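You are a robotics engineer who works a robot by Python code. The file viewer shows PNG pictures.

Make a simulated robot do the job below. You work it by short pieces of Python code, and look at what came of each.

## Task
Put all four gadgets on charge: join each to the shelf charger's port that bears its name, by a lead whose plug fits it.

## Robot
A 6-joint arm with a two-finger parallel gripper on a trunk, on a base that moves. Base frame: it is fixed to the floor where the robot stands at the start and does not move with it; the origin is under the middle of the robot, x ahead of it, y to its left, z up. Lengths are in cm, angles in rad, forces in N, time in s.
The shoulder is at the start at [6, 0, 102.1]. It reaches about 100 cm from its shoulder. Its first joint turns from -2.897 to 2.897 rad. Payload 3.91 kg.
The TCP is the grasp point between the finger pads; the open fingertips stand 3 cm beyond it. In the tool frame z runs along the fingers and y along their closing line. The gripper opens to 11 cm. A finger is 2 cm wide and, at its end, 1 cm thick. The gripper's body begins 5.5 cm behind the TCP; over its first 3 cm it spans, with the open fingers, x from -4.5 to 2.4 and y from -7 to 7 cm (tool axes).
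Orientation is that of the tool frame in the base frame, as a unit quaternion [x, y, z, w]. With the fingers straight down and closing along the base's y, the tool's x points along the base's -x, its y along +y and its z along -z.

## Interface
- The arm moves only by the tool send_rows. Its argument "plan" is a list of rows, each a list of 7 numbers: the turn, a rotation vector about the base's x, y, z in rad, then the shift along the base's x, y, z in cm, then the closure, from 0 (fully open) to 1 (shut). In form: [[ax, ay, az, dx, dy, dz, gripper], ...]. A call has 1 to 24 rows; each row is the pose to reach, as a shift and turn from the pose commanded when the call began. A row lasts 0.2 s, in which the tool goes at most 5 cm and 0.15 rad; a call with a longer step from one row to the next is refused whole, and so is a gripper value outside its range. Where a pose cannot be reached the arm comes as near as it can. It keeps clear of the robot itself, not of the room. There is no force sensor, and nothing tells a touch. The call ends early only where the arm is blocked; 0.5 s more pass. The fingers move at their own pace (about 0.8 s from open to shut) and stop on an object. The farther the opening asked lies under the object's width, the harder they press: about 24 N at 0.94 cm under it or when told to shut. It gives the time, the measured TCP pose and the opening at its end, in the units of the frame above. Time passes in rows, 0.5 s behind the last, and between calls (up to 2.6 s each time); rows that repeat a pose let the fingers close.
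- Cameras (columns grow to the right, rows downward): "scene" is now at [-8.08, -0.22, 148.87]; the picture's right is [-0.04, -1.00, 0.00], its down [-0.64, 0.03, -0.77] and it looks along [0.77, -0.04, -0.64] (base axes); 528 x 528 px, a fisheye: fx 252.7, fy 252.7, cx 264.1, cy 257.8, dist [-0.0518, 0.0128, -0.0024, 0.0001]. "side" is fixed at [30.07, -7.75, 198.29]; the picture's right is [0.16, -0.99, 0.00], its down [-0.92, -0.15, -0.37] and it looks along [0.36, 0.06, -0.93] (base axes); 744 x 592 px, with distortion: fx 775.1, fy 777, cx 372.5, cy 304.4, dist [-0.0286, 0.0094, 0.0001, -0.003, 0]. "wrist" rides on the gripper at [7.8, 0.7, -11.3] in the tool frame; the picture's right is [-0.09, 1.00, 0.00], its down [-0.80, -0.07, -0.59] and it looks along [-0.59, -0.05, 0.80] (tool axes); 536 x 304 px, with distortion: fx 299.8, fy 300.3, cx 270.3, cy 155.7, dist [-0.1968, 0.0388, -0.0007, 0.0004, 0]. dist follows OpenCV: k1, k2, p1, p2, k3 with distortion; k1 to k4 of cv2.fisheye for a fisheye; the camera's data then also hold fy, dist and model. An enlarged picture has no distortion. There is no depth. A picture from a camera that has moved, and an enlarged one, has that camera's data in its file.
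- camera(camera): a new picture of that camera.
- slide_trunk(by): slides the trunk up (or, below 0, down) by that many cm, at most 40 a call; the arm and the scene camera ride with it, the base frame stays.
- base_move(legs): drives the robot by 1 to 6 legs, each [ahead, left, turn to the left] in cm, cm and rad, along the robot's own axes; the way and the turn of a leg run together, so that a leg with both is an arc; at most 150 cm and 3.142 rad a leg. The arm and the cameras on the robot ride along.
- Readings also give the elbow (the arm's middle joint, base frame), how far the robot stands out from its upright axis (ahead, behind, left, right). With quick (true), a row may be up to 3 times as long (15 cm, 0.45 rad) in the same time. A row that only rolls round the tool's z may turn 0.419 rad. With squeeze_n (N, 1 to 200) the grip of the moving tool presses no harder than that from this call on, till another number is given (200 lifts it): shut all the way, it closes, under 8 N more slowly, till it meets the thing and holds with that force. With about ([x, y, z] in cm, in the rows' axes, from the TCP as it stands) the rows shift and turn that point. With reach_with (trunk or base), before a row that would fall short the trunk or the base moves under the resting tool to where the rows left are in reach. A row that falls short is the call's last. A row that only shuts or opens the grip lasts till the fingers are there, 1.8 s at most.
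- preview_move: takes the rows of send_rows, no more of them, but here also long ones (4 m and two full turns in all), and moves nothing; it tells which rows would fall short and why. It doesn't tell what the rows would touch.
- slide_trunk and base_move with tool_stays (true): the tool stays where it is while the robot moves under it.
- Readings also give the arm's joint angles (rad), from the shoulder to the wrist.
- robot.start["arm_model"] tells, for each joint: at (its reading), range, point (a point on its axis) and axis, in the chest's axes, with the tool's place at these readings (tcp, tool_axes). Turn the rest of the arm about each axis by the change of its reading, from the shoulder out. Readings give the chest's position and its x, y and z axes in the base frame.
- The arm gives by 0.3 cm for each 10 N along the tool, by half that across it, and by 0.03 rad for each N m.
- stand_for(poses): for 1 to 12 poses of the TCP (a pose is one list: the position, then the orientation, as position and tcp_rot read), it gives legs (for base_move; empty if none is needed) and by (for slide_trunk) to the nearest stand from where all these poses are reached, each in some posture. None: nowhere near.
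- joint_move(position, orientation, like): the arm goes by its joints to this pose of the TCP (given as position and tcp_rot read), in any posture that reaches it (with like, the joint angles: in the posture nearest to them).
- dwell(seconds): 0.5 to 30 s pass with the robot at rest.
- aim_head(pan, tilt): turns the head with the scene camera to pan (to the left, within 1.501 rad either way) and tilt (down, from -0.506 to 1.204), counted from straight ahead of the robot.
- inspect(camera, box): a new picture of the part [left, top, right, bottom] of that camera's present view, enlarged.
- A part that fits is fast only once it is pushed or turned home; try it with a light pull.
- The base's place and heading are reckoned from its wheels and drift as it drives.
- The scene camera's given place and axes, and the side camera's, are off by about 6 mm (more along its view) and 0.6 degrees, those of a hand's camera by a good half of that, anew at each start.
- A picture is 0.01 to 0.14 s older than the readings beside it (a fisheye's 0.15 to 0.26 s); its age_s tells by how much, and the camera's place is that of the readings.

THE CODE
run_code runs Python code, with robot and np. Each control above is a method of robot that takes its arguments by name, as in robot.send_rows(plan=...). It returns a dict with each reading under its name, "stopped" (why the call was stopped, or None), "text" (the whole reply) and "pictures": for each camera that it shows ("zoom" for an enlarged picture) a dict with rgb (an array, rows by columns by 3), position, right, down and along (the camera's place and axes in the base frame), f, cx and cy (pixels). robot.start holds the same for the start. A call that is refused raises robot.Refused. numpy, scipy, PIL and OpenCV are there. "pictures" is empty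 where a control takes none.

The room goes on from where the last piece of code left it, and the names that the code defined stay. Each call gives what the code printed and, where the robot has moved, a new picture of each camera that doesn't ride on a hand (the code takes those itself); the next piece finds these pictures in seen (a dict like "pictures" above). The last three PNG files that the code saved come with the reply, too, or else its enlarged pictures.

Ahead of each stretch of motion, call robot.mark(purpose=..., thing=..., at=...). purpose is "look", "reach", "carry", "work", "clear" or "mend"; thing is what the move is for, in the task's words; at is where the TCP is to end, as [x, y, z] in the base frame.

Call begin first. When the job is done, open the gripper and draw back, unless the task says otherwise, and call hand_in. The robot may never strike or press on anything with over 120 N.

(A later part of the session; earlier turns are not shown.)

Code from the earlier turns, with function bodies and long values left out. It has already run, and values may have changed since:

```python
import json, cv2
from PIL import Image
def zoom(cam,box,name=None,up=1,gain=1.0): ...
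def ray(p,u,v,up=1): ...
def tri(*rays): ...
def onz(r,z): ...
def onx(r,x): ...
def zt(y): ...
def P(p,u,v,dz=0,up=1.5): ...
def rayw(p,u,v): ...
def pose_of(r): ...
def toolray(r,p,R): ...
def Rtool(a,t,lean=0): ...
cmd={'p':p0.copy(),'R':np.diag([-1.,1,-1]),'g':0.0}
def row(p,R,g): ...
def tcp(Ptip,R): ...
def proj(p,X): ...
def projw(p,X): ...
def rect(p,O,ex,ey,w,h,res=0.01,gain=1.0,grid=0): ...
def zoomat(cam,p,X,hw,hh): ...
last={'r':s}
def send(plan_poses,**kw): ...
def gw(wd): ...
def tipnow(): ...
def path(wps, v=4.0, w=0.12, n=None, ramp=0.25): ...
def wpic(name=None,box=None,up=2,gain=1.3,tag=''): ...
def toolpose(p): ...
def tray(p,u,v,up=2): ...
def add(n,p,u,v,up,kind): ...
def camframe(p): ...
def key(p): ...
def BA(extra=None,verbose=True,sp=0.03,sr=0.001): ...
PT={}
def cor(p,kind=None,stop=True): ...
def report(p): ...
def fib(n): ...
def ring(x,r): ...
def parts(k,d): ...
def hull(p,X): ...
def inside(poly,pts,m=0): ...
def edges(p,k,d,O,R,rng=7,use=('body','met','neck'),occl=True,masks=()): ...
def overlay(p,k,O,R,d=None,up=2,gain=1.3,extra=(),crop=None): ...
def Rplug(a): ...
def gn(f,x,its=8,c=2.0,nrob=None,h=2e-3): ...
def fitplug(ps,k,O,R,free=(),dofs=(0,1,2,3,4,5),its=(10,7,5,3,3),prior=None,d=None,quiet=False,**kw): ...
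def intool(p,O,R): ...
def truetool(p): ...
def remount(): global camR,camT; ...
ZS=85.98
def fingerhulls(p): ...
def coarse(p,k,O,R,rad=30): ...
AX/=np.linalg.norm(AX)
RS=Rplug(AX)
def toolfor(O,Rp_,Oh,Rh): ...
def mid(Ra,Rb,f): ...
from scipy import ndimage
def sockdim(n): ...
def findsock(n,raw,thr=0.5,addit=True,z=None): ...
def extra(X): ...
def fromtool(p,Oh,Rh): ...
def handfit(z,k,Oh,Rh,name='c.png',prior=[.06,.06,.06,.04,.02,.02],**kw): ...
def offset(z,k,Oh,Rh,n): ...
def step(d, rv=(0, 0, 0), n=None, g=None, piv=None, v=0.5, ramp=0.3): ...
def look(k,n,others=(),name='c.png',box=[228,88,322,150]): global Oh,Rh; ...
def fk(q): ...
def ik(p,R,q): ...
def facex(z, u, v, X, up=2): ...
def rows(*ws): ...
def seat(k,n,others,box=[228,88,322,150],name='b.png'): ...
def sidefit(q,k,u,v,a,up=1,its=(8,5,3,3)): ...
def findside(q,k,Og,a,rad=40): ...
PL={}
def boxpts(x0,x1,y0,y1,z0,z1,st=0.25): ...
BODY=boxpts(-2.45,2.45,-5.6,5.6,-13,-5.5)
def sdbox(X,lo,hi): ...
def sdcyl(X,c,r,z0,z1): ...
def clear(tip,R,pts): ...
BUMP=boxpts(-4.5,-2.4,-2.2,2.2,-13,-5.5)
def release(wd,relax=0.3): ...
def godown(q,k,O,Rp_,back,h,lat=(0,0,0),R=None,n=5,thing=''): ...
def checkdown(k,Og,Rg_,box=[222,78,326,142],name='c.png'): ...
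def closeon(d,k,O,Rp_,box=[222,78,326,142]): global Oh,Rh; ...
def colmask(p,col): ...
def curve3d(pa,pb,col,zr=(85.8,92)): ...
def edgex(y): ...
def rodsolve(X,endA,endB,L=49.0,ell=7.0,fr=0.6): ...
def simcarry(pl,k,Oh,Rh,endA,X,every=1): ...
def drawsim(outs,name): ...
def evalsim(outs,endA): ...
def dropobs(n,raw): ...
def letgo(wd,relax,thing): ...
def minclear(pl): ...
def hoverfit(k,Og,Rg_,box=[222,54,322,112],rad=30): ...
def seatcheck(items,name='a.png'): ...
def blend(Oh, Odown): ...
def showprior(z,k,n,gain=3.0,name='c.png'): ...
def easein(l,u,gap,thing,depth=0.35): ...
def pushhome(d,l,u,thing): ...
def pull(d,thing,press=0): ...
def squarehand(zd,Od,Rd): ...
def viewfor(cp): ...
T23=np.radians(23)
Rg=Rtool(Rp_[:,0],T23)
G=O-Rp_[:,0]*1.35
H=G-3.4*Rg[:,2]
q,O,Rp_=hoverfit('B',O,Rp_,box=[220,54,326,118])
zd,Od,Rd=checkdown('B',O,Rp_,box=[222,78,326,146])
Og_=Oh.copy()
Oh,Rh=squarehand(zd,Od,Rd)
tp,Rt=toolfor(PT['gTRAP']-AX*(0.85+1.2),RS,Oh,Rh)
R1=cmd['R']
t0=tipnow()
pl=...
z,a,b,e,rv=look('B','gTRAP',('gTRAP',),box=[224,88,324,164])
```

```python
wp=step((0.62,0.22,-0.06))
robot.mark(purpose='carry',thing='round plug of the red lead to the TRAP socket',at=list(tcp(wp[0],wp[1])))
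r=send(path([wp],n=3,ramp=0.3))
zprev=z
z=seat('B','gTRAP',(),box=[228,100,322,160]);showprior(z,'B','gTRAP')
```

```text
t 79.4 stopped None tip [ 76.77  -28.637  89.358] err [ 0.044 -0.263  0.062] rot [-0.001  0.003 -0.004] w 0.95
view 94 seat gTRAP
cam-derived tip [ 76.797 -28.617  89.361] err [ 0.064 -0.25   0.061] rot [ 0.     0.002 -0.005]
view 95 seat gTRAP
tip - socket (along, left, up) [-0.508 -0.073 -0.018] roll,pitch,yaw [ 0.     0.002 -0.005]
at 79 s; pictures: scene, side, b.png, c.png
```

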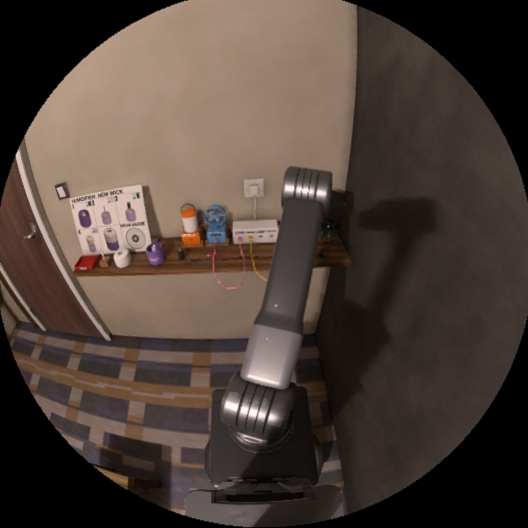

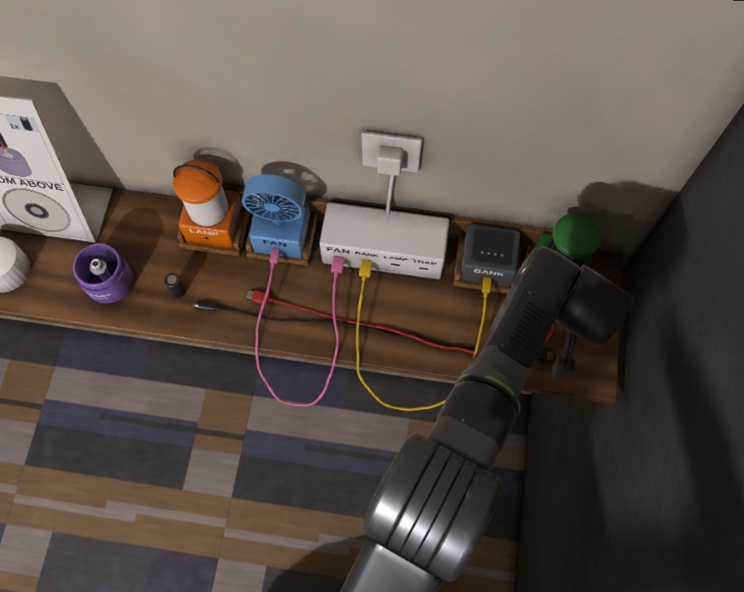

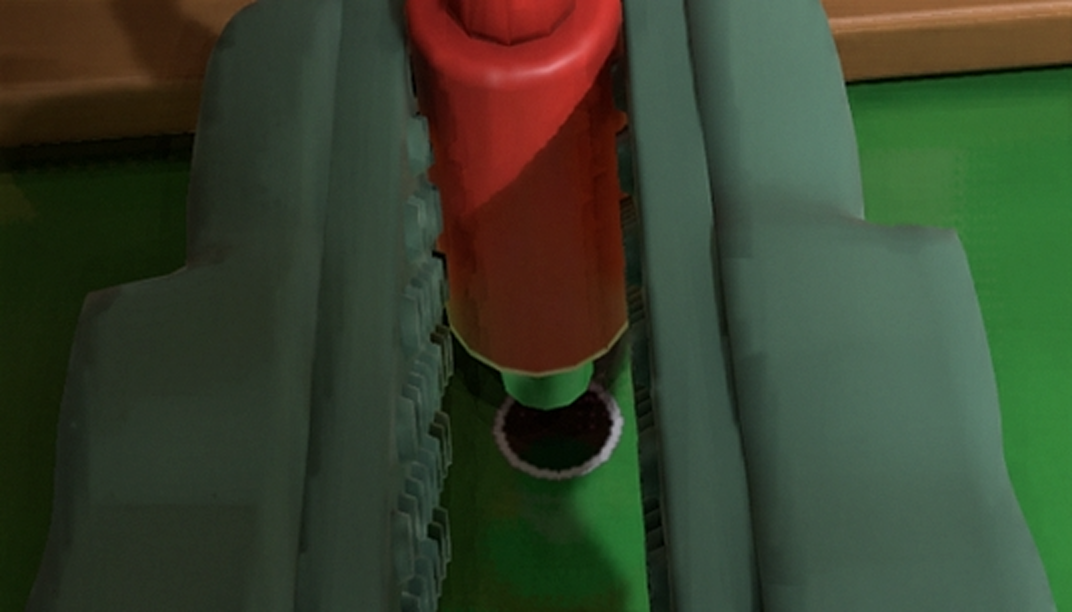

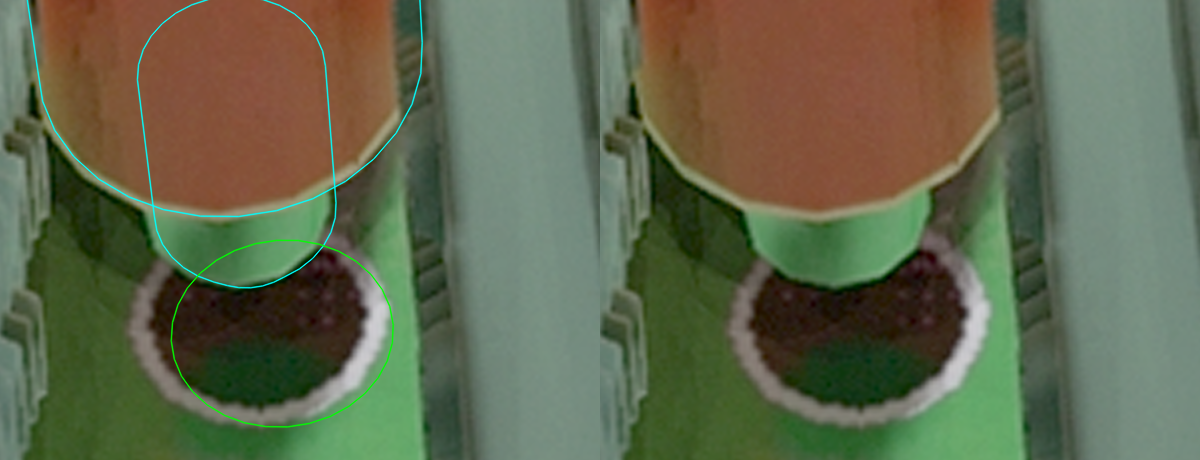

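```python
r=easein(0.02,-0.02,0.47,'push the red plug into the TRAP socket',depth=0.4)
z=seat('B','gTRAP',(),box=[228,100,322,160]);showprior(z,'B','gTRAP')
```

```text
t 80.2 stopped None tip [ 77.525 -28.57   89.365] err [-0.065 -0.238  0.092] rot [ 0.001  0.005 -0.002] w 0.98
view 96 seat gTRAP
cam-derived tip [ 77.668 -28.497  89.395] err [ 0.065 -0.164  0.116] rot [-0.002  0.005 -0.005]
view 97 seat gTRAP
tip - socket (along, left, up) [0.366 0.033 0.011] roll,pitch,yaw [-0.002  0.005 -0.005]
at 80 s; pictures: scene, side, b.png, c.png
```

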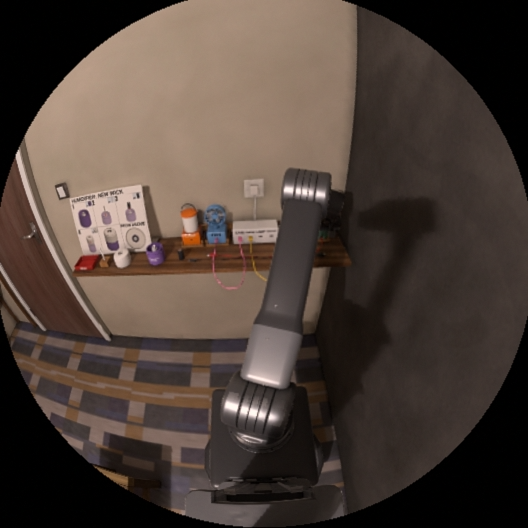

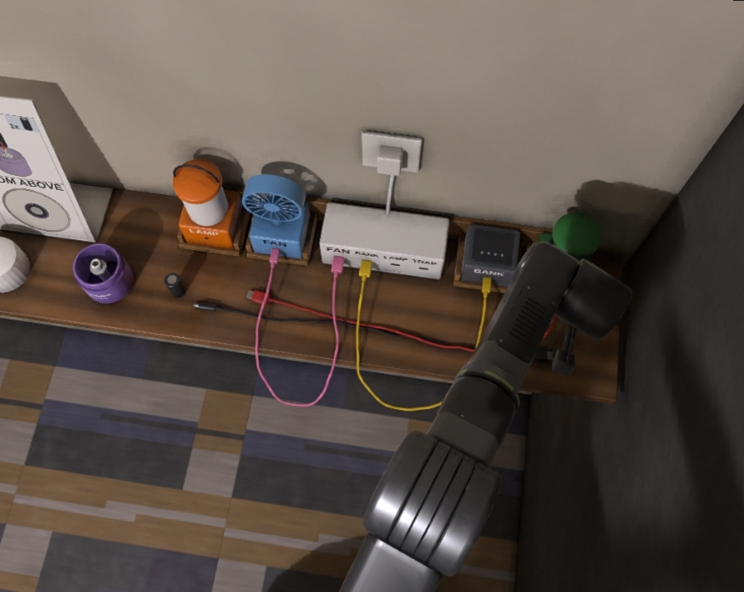

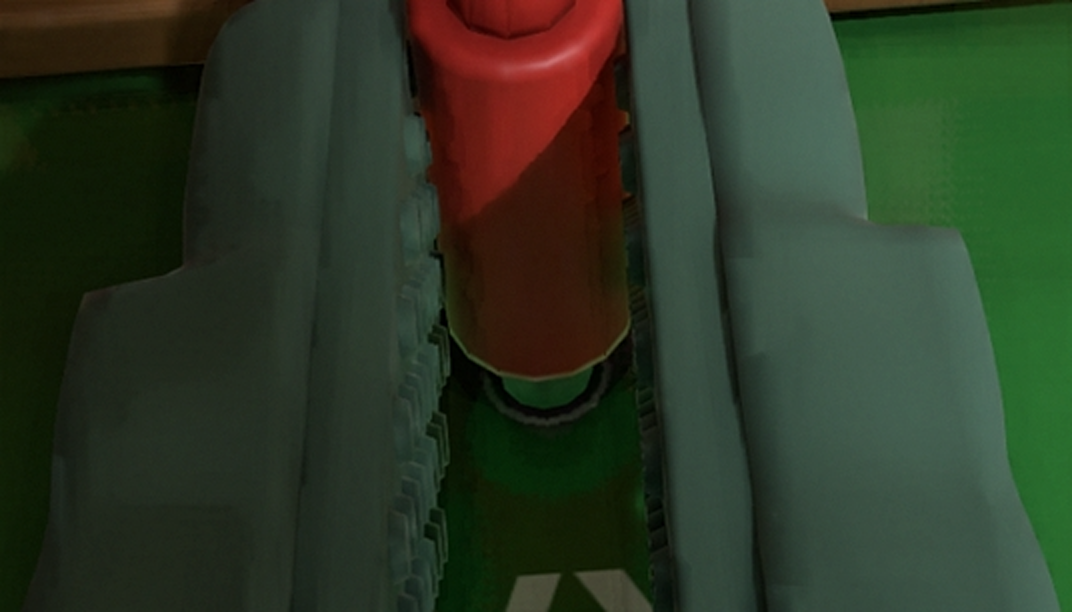

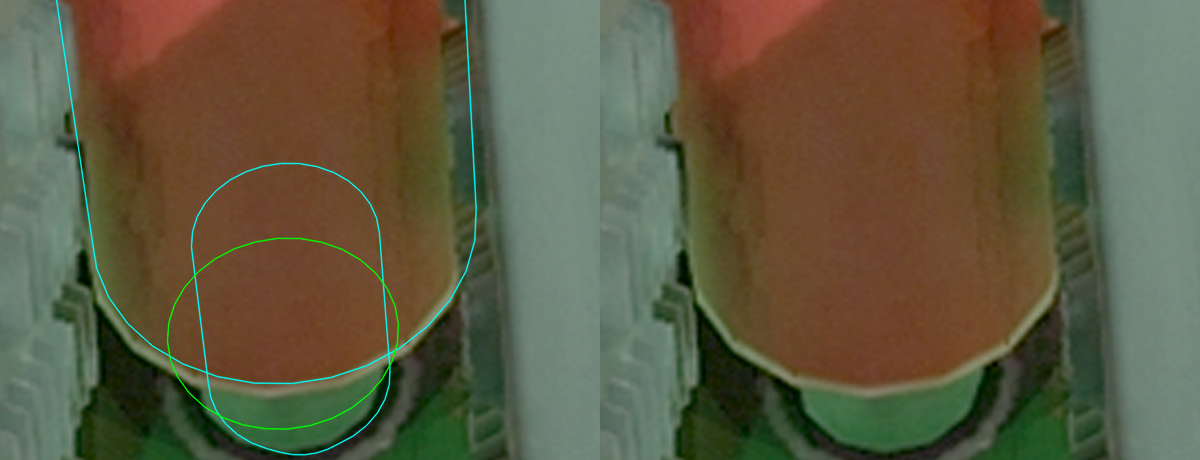

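```python
r=pushhome(1.05,0,0,'push the red plug into the TRAP socket')
z=seat('B','gTRAP',(),box=[228,100,322,160]);zp=wpic('a.png',[200,70,360,190],gain=2.2)
```

```text
t 81.0 stopped None tip [ 78.266 -28.548  89.384] err [-0.345 -0.225  0.122] rot [-0.     0.015 -0.006] w 0.98
view 98 seat gTRAP
cam-derived tip [ 78.23  -28.465  89.388] err [-0.423 -0.15   0.109] rot [-0.001  0.015 -0.001]
view 99 seat gTRAP
tip - socket (along, left, up) [ 0.929  0.063 -0.019] roll,pitch,yaw [-0.001  0.015 -0.001]
view 100
at 81 s; pictures: scene, side, b.png, a.png
```

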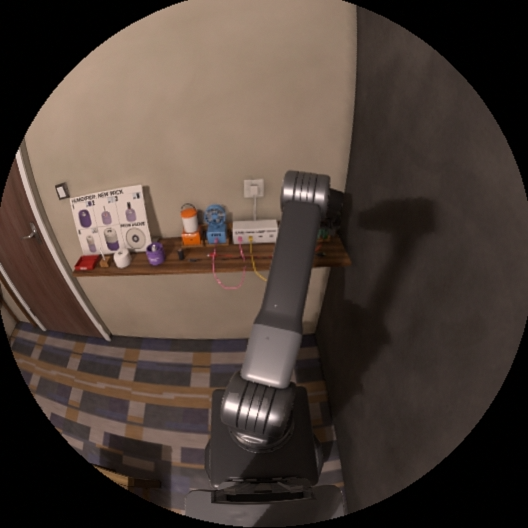

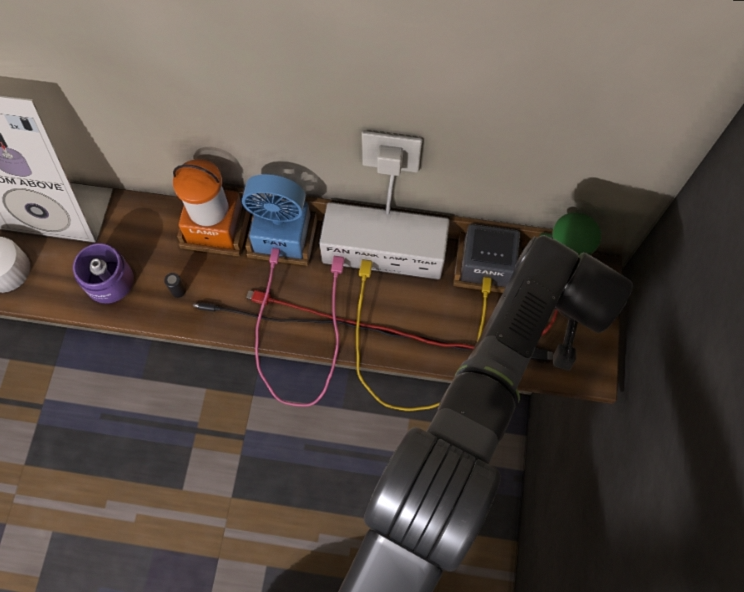

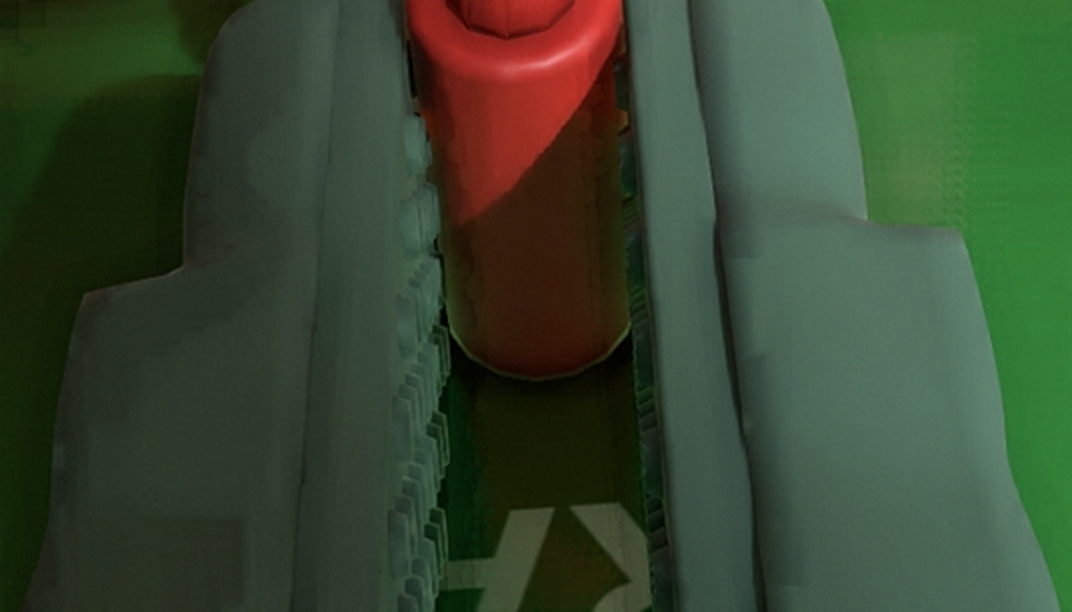

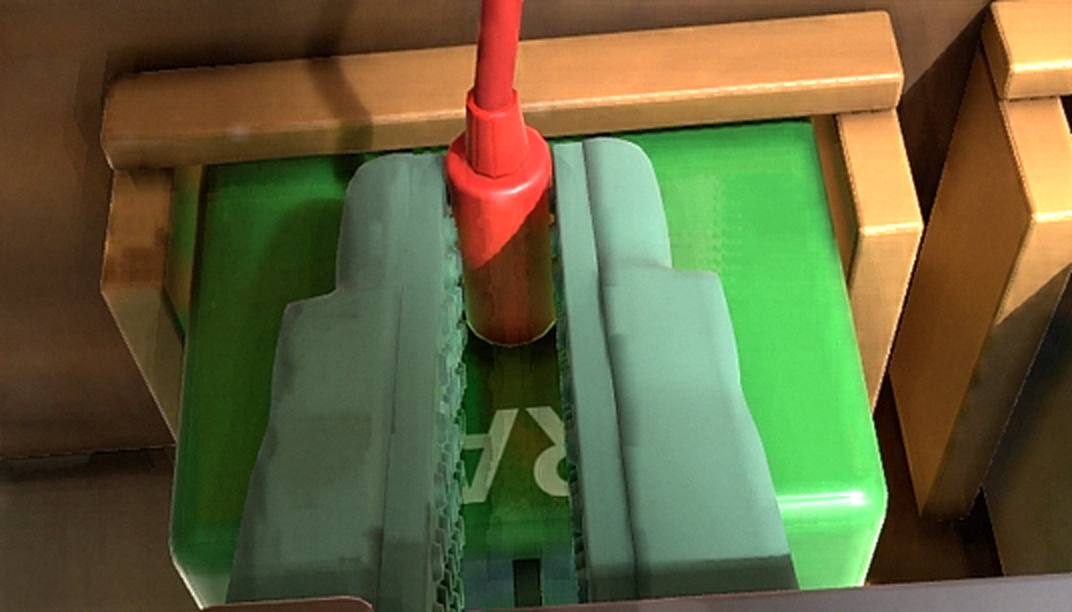

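```python
r=pull(0.8,'press the red plug home in the TRAP socket and try it with a light pull',press=0.15)
z=seat('B','gTRAP',(),box=[228,100,322,160]);zp=wpic('a.png',[200,70,360,190],gain=2.2)
zL=zoom('side',[215,250,325,345],'c.png',1.5,1.4);qL=cor(zL)
PL['redL']=findside(qL,'A',(71.8,17.6),(0.08,1,0),40)
```

```text
t 82.0 stopped None tip [ 78.093 -28.58   89.407] err [ 0.225 -0.232  0.122] rot [-0.004 -0.005 -0.007] w 0.98
view 101 seat gTRAP
cam-derived tip [ 78.305 -28.405  89.397] err [ 0.452 -0.077  0.118] rot [-0.005 -0.004 -0.004]
view 102 seat gTRAP
tip - socket (along, left, up) [1.003 0.116 0.031] roll,pitch,yaw [-0.005 -0.004 -0.004]
view 103 
A O [71.52  17.955 86.43 ] axis [0.088 0.996 0.   ] roll 0.0 n 168 med 0.21 {}
at 82 s; pictures: scene, side, b.png, a.png, c.png
```

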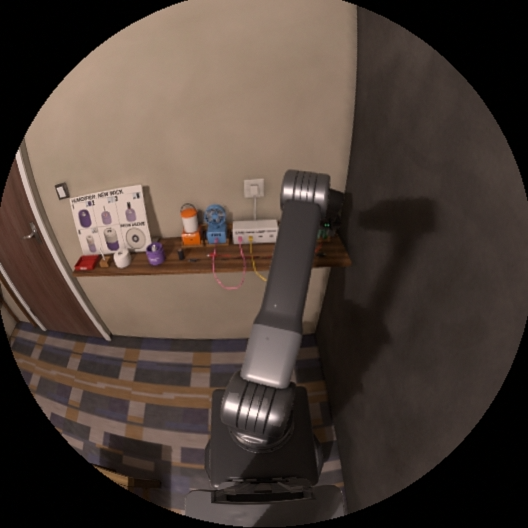

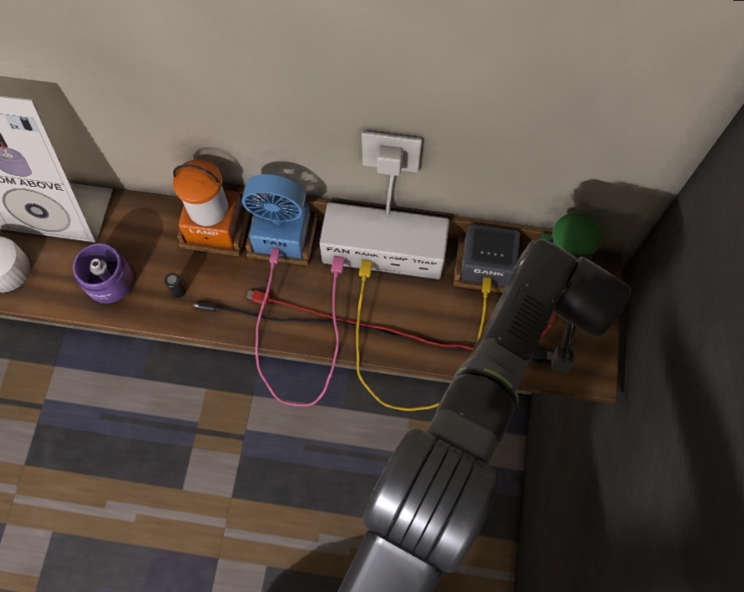

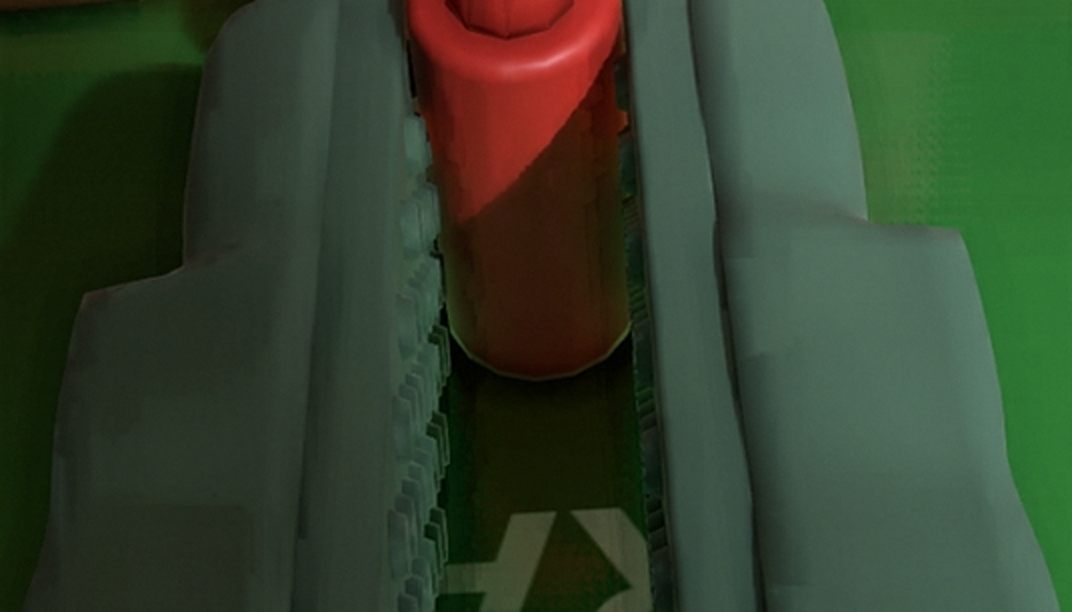

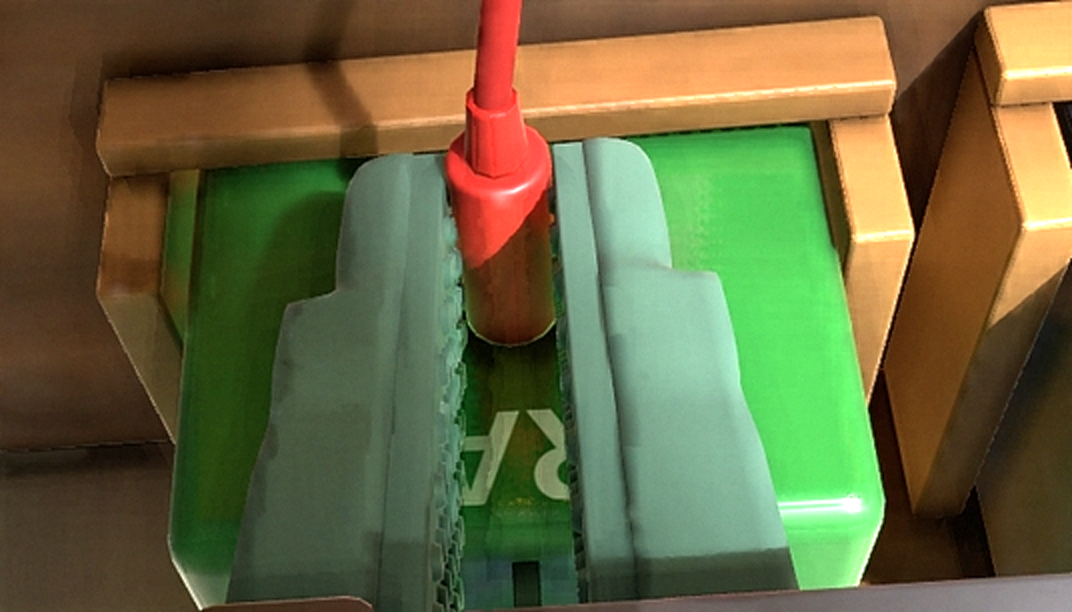

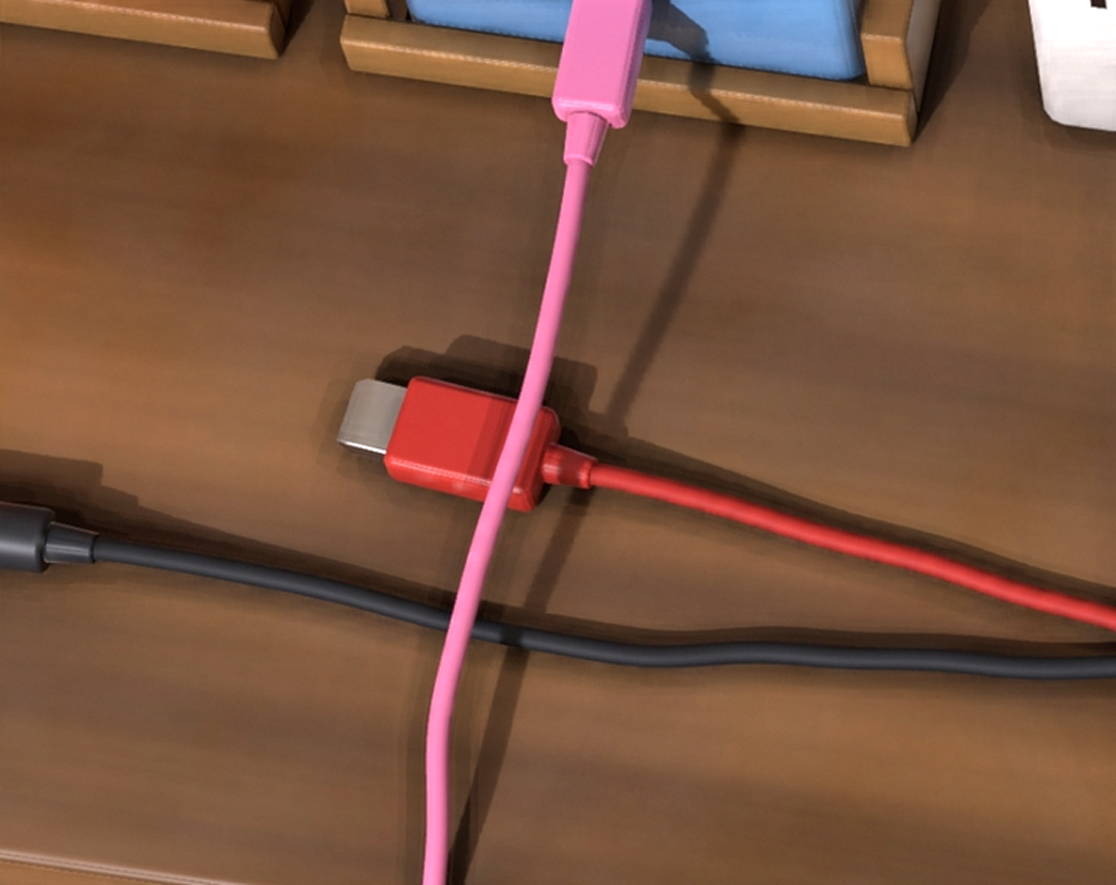

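```python
zs_=zoom('side',[225,240,425,415],'a.png',1.5,1.3);zc_=zoom('scene',[185,220,273,300],'b.png',2,1.3)
C=curve3d(zs_,zc_,'pink',zr=(84,91))
for x in np.arange(75,61,-1.0):
    m=(np.abs(C[:,0]-x)<0.3)&(C[:,1]>11)
    if m.any(): print(x,np.median(C[m],0),m.sum())
```

```text
75.0 [75.132 15.087 90.81 ] 3
74.0 [73.974 14.977 90.99 ] 8
73.0 [73.113 15.281 89.265] 6
72.0 [72.013 15.257 89.355] 2
71.0 [71.09  15.404 88.95 ] 9
70.0 [69.929 15.478 88.89 ] 9
69.0 [69.079 15.684 88.38 ] 8
68.0 [68.127 15.94  87.45 ] 8
67.0 [67.068 15.987 87.27 ] 9
66.0 [65.935 15.763 88.2  ] 13
65.0 [64.998 15.727 87.15 ] 43
64.0 [64.124 15.646 86.4  ] 9
63.0 [62.977 15.489 86.22 ] 14
62.0 [62.047 15.289 85.5  ] 9
at 82 s; pictures: a.png, b.png
```

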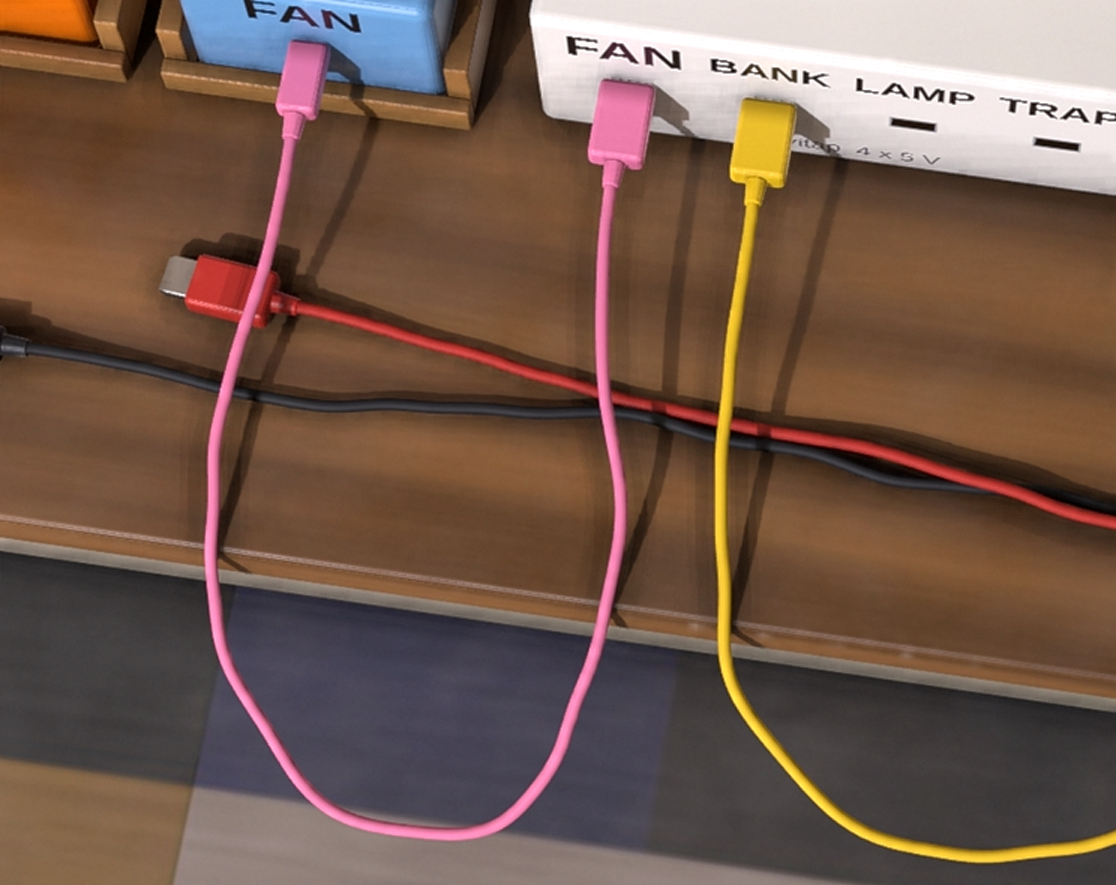

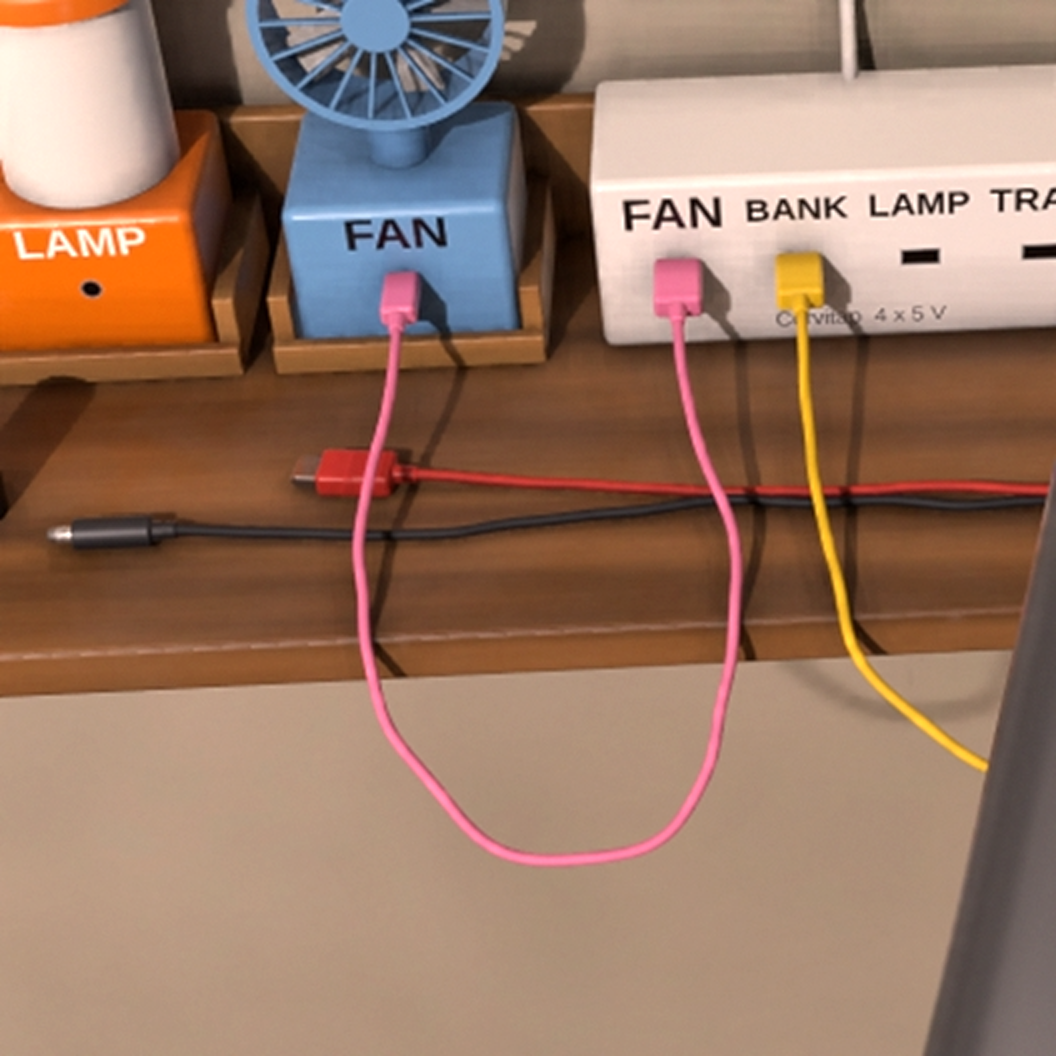

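```python
letgo(2.2,0.25,'round plug of the red lead')
T5=np.radians(5)
O,Rp_=PL['redL'];Rg=Rtool(Rp_[:,0],T5);G=O-Rp_[:,0]*1.25;G[2]=ZS+0.15;H=G+Rp_[:,0]*0.7+[0,0,4.4]
R1=cmd['R'];t0=tipnow()
robot.mark(purpose='reach',thing='large plug of the red lead',at=list(tcp(G,Rg)))
pl=path([(t0-3*R1[:,2],R1,gw(2.2)),((72.5,-18,95),mid(R1,Rg,0.2),gw(2.4)),((71.3,13,94),mid(R1,Rg,0.92),gw(2.4)),(H,Rg,gw(2.4))],v=4.2,w=0.13,ramp=0.2)
print(len(pl),minclear(pl));r=send(pl)
v=wpic('a.png',tag='hover redL');print(projw(cor(v),O))
seatcheck([('gTRAP','B'),('gBANK','C')],'b.png')
```

```text
t 82.8 stopped None tip [ 78.055 -28.553  89.41 ] err [-0.045 -0.226  0.132] rot [-0.002  0.001  0.002] w 2.18
17 1.08
t 87.3 stopped None tip [71.499 17.305 90.6  ] err [ 0.031 -0.087  0.071] rot [-0.005  0.001  0.001] w 2.38
view 104 hover redL
[[272.764  87.699]]
gTRAP body front - socket plane [0.042 0.118 0.   ] yaw -0.011
gBANK body front - socket plane [-0.143  0.014  0.   ] yaw -0.005
at 87 s; pictures: scene, side, a.png, b.png
```

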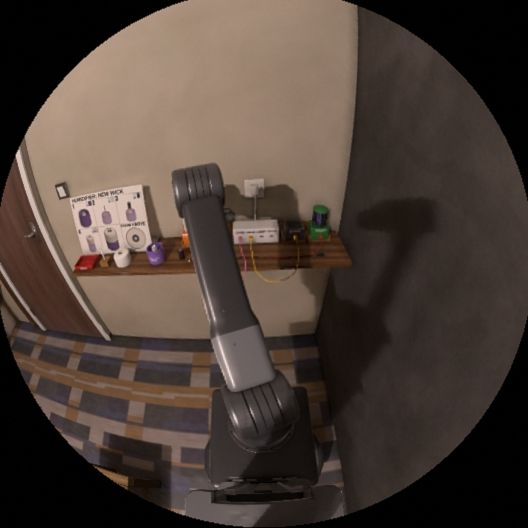

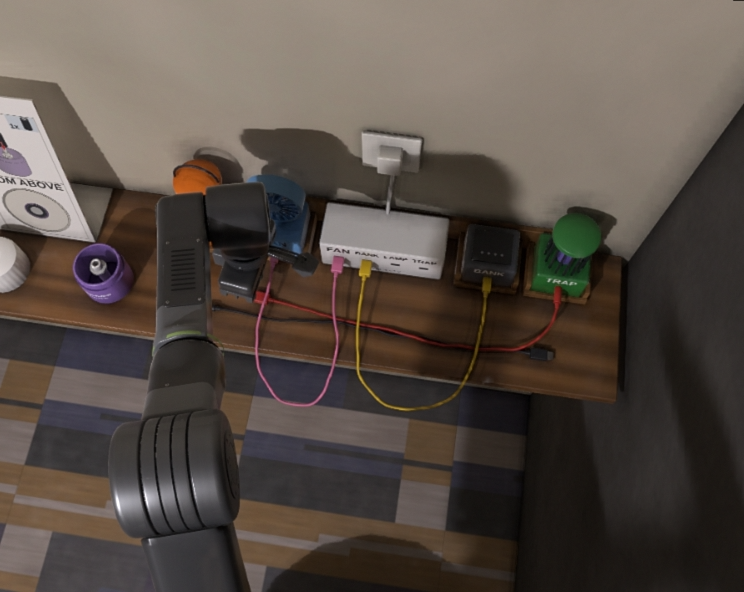

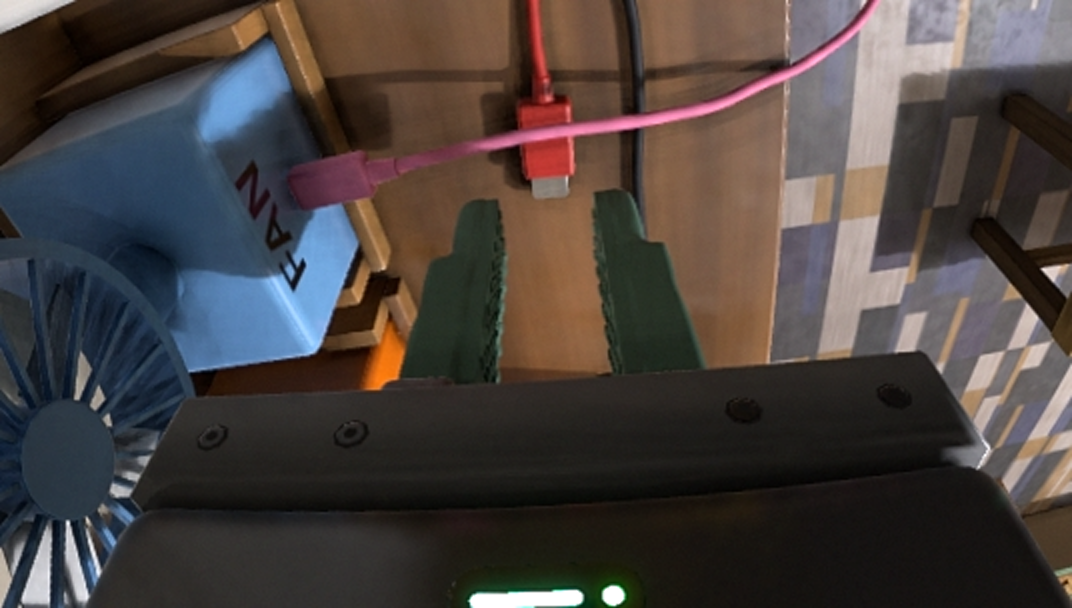

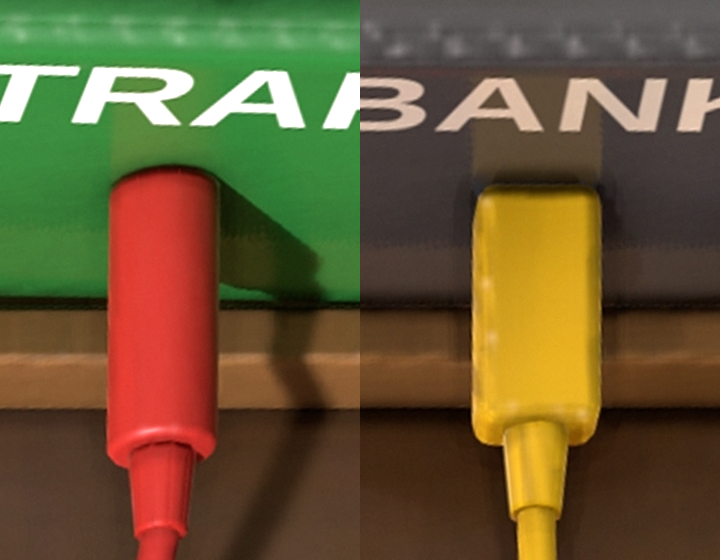

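```python
z=wpic(None,[222,36,326,104],tag='hover');z['r']=last['r'];report(z);q=cor(z)
def pinkmask(z):
    m=ndimage.binary_opening(colmask(z,'pink')&(cv2.cvtColor(z['rgb'],cv2.COLOR_RGB2HSV)[...,0]<172),iterations=2);m=ndimage.binary_dilation(m,iterations=9)
    cs,_=cv2.findContours(m.astype(np.uint8),cv2.RETR_EXTERNAL,cv2.CHAIN_APPROX_SIMPLE);return [c[:,0] for c in cs if len(c)>3]
Oc=coarse(q,'A',O,Rp_,25);O,Rp_,_=fitplug([q],'A',Oc,Rp_,dofs=(0,1,2,5),its=(6,4,3,3,2.5),masks=pinkmask(z))
Image.fromarray(overlay(q,'A',O,Rp_)).save('b.png')
a,Rt_=truetool(q);tt=a+3*Rt_[:,2];want=O-Rp_[:,0]*1.27;want[2]=O[2]-0.45+0.1;print(want,tt,PL['redL'][0])
assert np.linalg.norm(O-PL['redL'][0])<0.4
G=tipnow()+want-tt;R=cmd['R']
robot.mark(purpose='reach',thing='large plug of the red lead',at=list(tcp(G,R)))
r=send(path([(G+Rp_[:,0]*0.7+[0,0,1.6],R,cmd['g']),(G+Rp_[:,0]*0.3+[0,0,0.4],R,cmd['g']),(G,R,cmd['g'])],n=7,ramp=0.3))
zd=wpic(None,[220,76,328,146],tag='down');zd['r']=r;report(zd);qd=cor(zd)
Od=coarse(qd,'A',O,Rp_,30);Od,Rd,_=fitplug([qd],'A',Od,Rp_,dofs=(0,1,2,5),its=(6,4,3,3,2.5),masks=pinkmask(zd))
a,Rt_=truetool(qd);print('P in plug frame',Rd.T@(a+3*Rt_[:,2]-Od),intool(qd,Od,Rd)[0],'yaw',Rd[:,0]@Rt_[:,1])
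Image.fromarray(overlay(qd,'A',Od,Rd)).save('c.png');wpic('a.png');
```

```text
view 105 hover
cam-derived tip [71.418 17.37  90.466] err [-0.053 -0.037 -0.064] rot [-0.005  0.     0.001]
A O [71.403 17.964 86.286] axis [0.09  0.996 0.   ] roll 0.0 n 271 med 0.23 {}
[71.289 16.699 85.936] [71.418 17.37  90.466] [71.52  17.955 86.43 ]
t 89.1 stopped None tip [71.459 16.685 86.19 ] err [ 0.121 -0.036  0.191] rot [-0.005  0.001  0.001] w 2.36
view 106 down
cam-derived tip [71.334 16.716 86.161] err [-0.008 -0.02   0.161] rot [-0.005  0.     0.003]
A O [71.455 17.88  86.4  ] axis [0.089 0.996 0.   ] roll 0.0 n 274 med 0.24 {}
P in plug frame [-1.17   0.017 -0.238] [-1.186 -0.021  2.859] yaw -0.003278311720878265
view 107
at 89 s; pictures: scene, side, b.png, c.png, a.png
```

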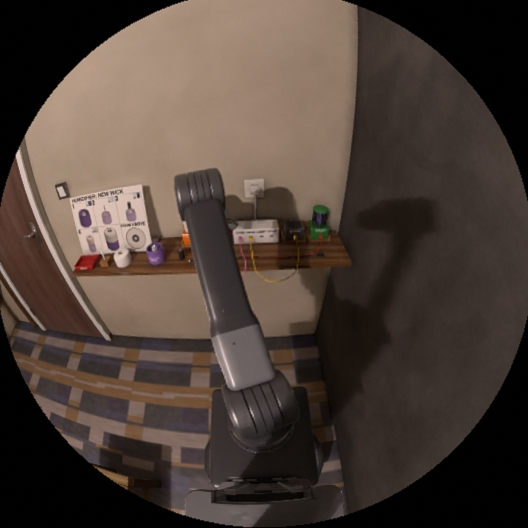

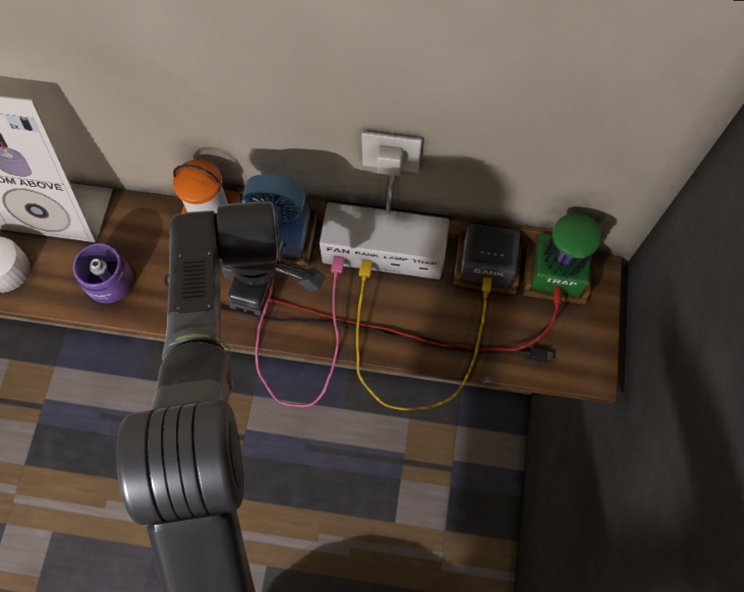

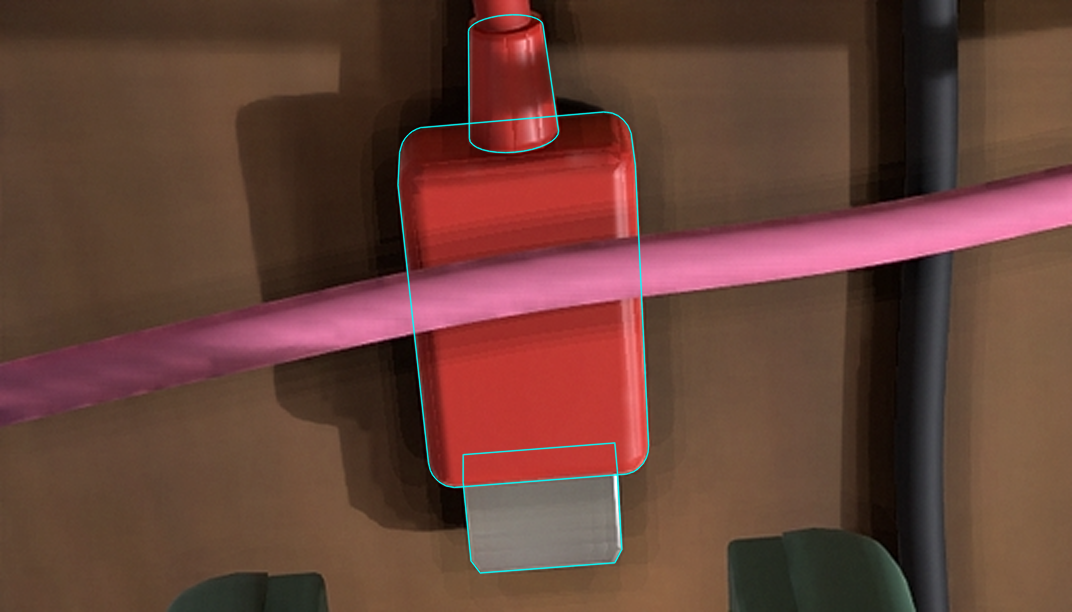

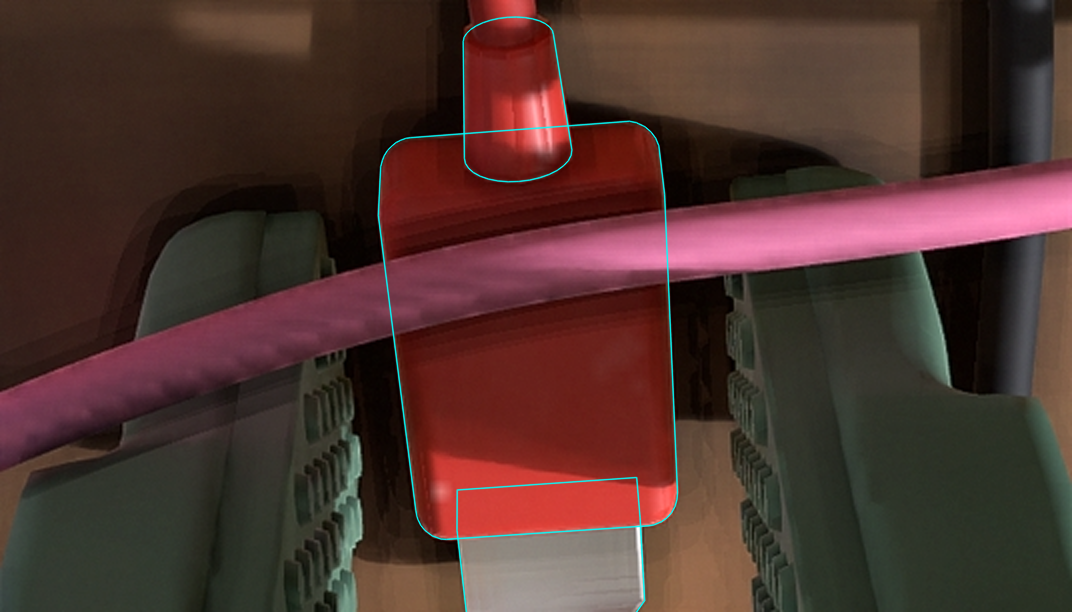

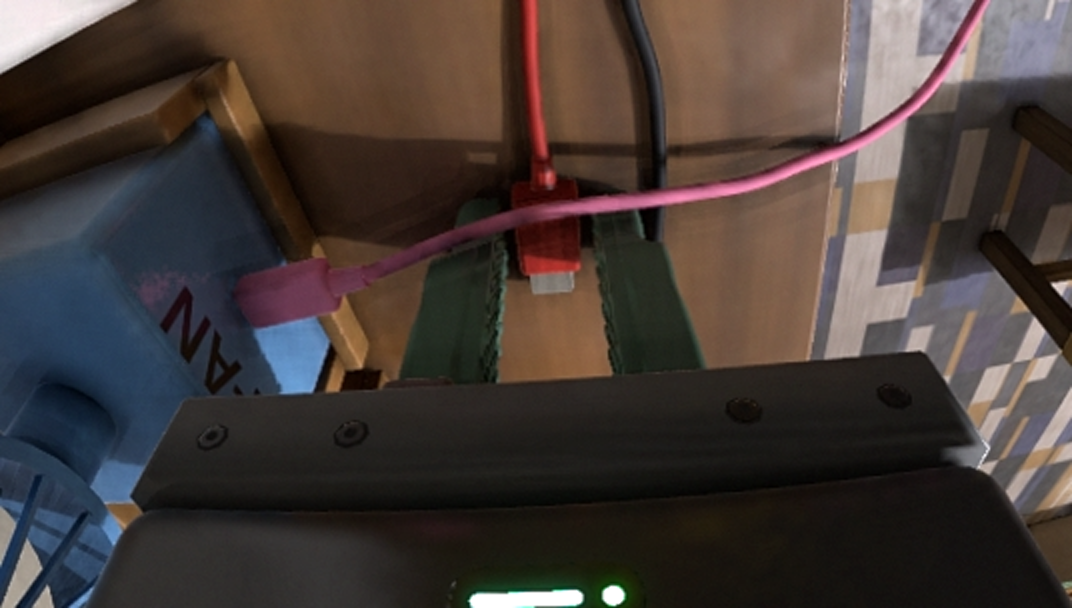

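```python
send([(cmd['p'],cmd['R'],1.0)])
Oh,Rh=squarehand(zd,Od,Rd);print(Oh)
zg=wpic(None,[220,76,328,146],tag='grip');Image.fromarray(overlay(cor(zg),'A',*fromtool(cor(zg),Oh,Rh))).save('c.png')
assert 1.5<last['r']['width']<1.75
tp,Rt=toolfor(PT['cTRAP']-AX*(0.85+1.2),RS,Oh,Rh);R1=cmd['R'];t0=tipnow()
Ra=Rtool((-0.1,1,0),T5)
wps=[(t0+[-0.8,0,1.4],R1,1),((65.5,15.6,88.6),R1,1),((57,12.2,90),Ra,1),((48.3,5.2,91),Ra,1),((43.5,-2,92),mid(Ra,Rt,0.15),1),((49,-7.2,94),mid(Ra,Rt,0.6),1),((62,-7.8,94),Rt,1),((73,-7.7,90.2),Rt,1),(tp,Rt,1)]
pl=path(wps,v=4.0,w=0.135,ramp=0.15)
nk0=PT['gTRAP']-AX*3.35
print(len(pl),minclear(pl),[round(float(np.linalg.norm(a+b@(Oh-Rh[:,0]*3.35)-nk0)),1) for a,b,c in pl])
print(robot.preview_move(plan=[row(*q) for q in pl[:24]])['text'])
```

```text
t 89.6 stopped None tip [71.384 16.721 86.06 ] err [0.051 0.004 0.061] rot [-0.006  0.003  0.004] w 1.6
[-1.186  0.01   2.859]
view 108 grip
28 9 [43.5, 43.6, 43.5, 43.3, 43.2, 43.0, 42.8, 42.4, 42.0, 41.6, 41.3, 40.6, 39.8, 38.7, 37.6, 36.5, 35.4, 34.2, 32.6, 30.7, 28.8, 27.0, 25.0, 23.0, 21.8, 21.3, 21.0, 21.0]
every row is in reach
at 90 s; pictures: scene, side, c.png
```

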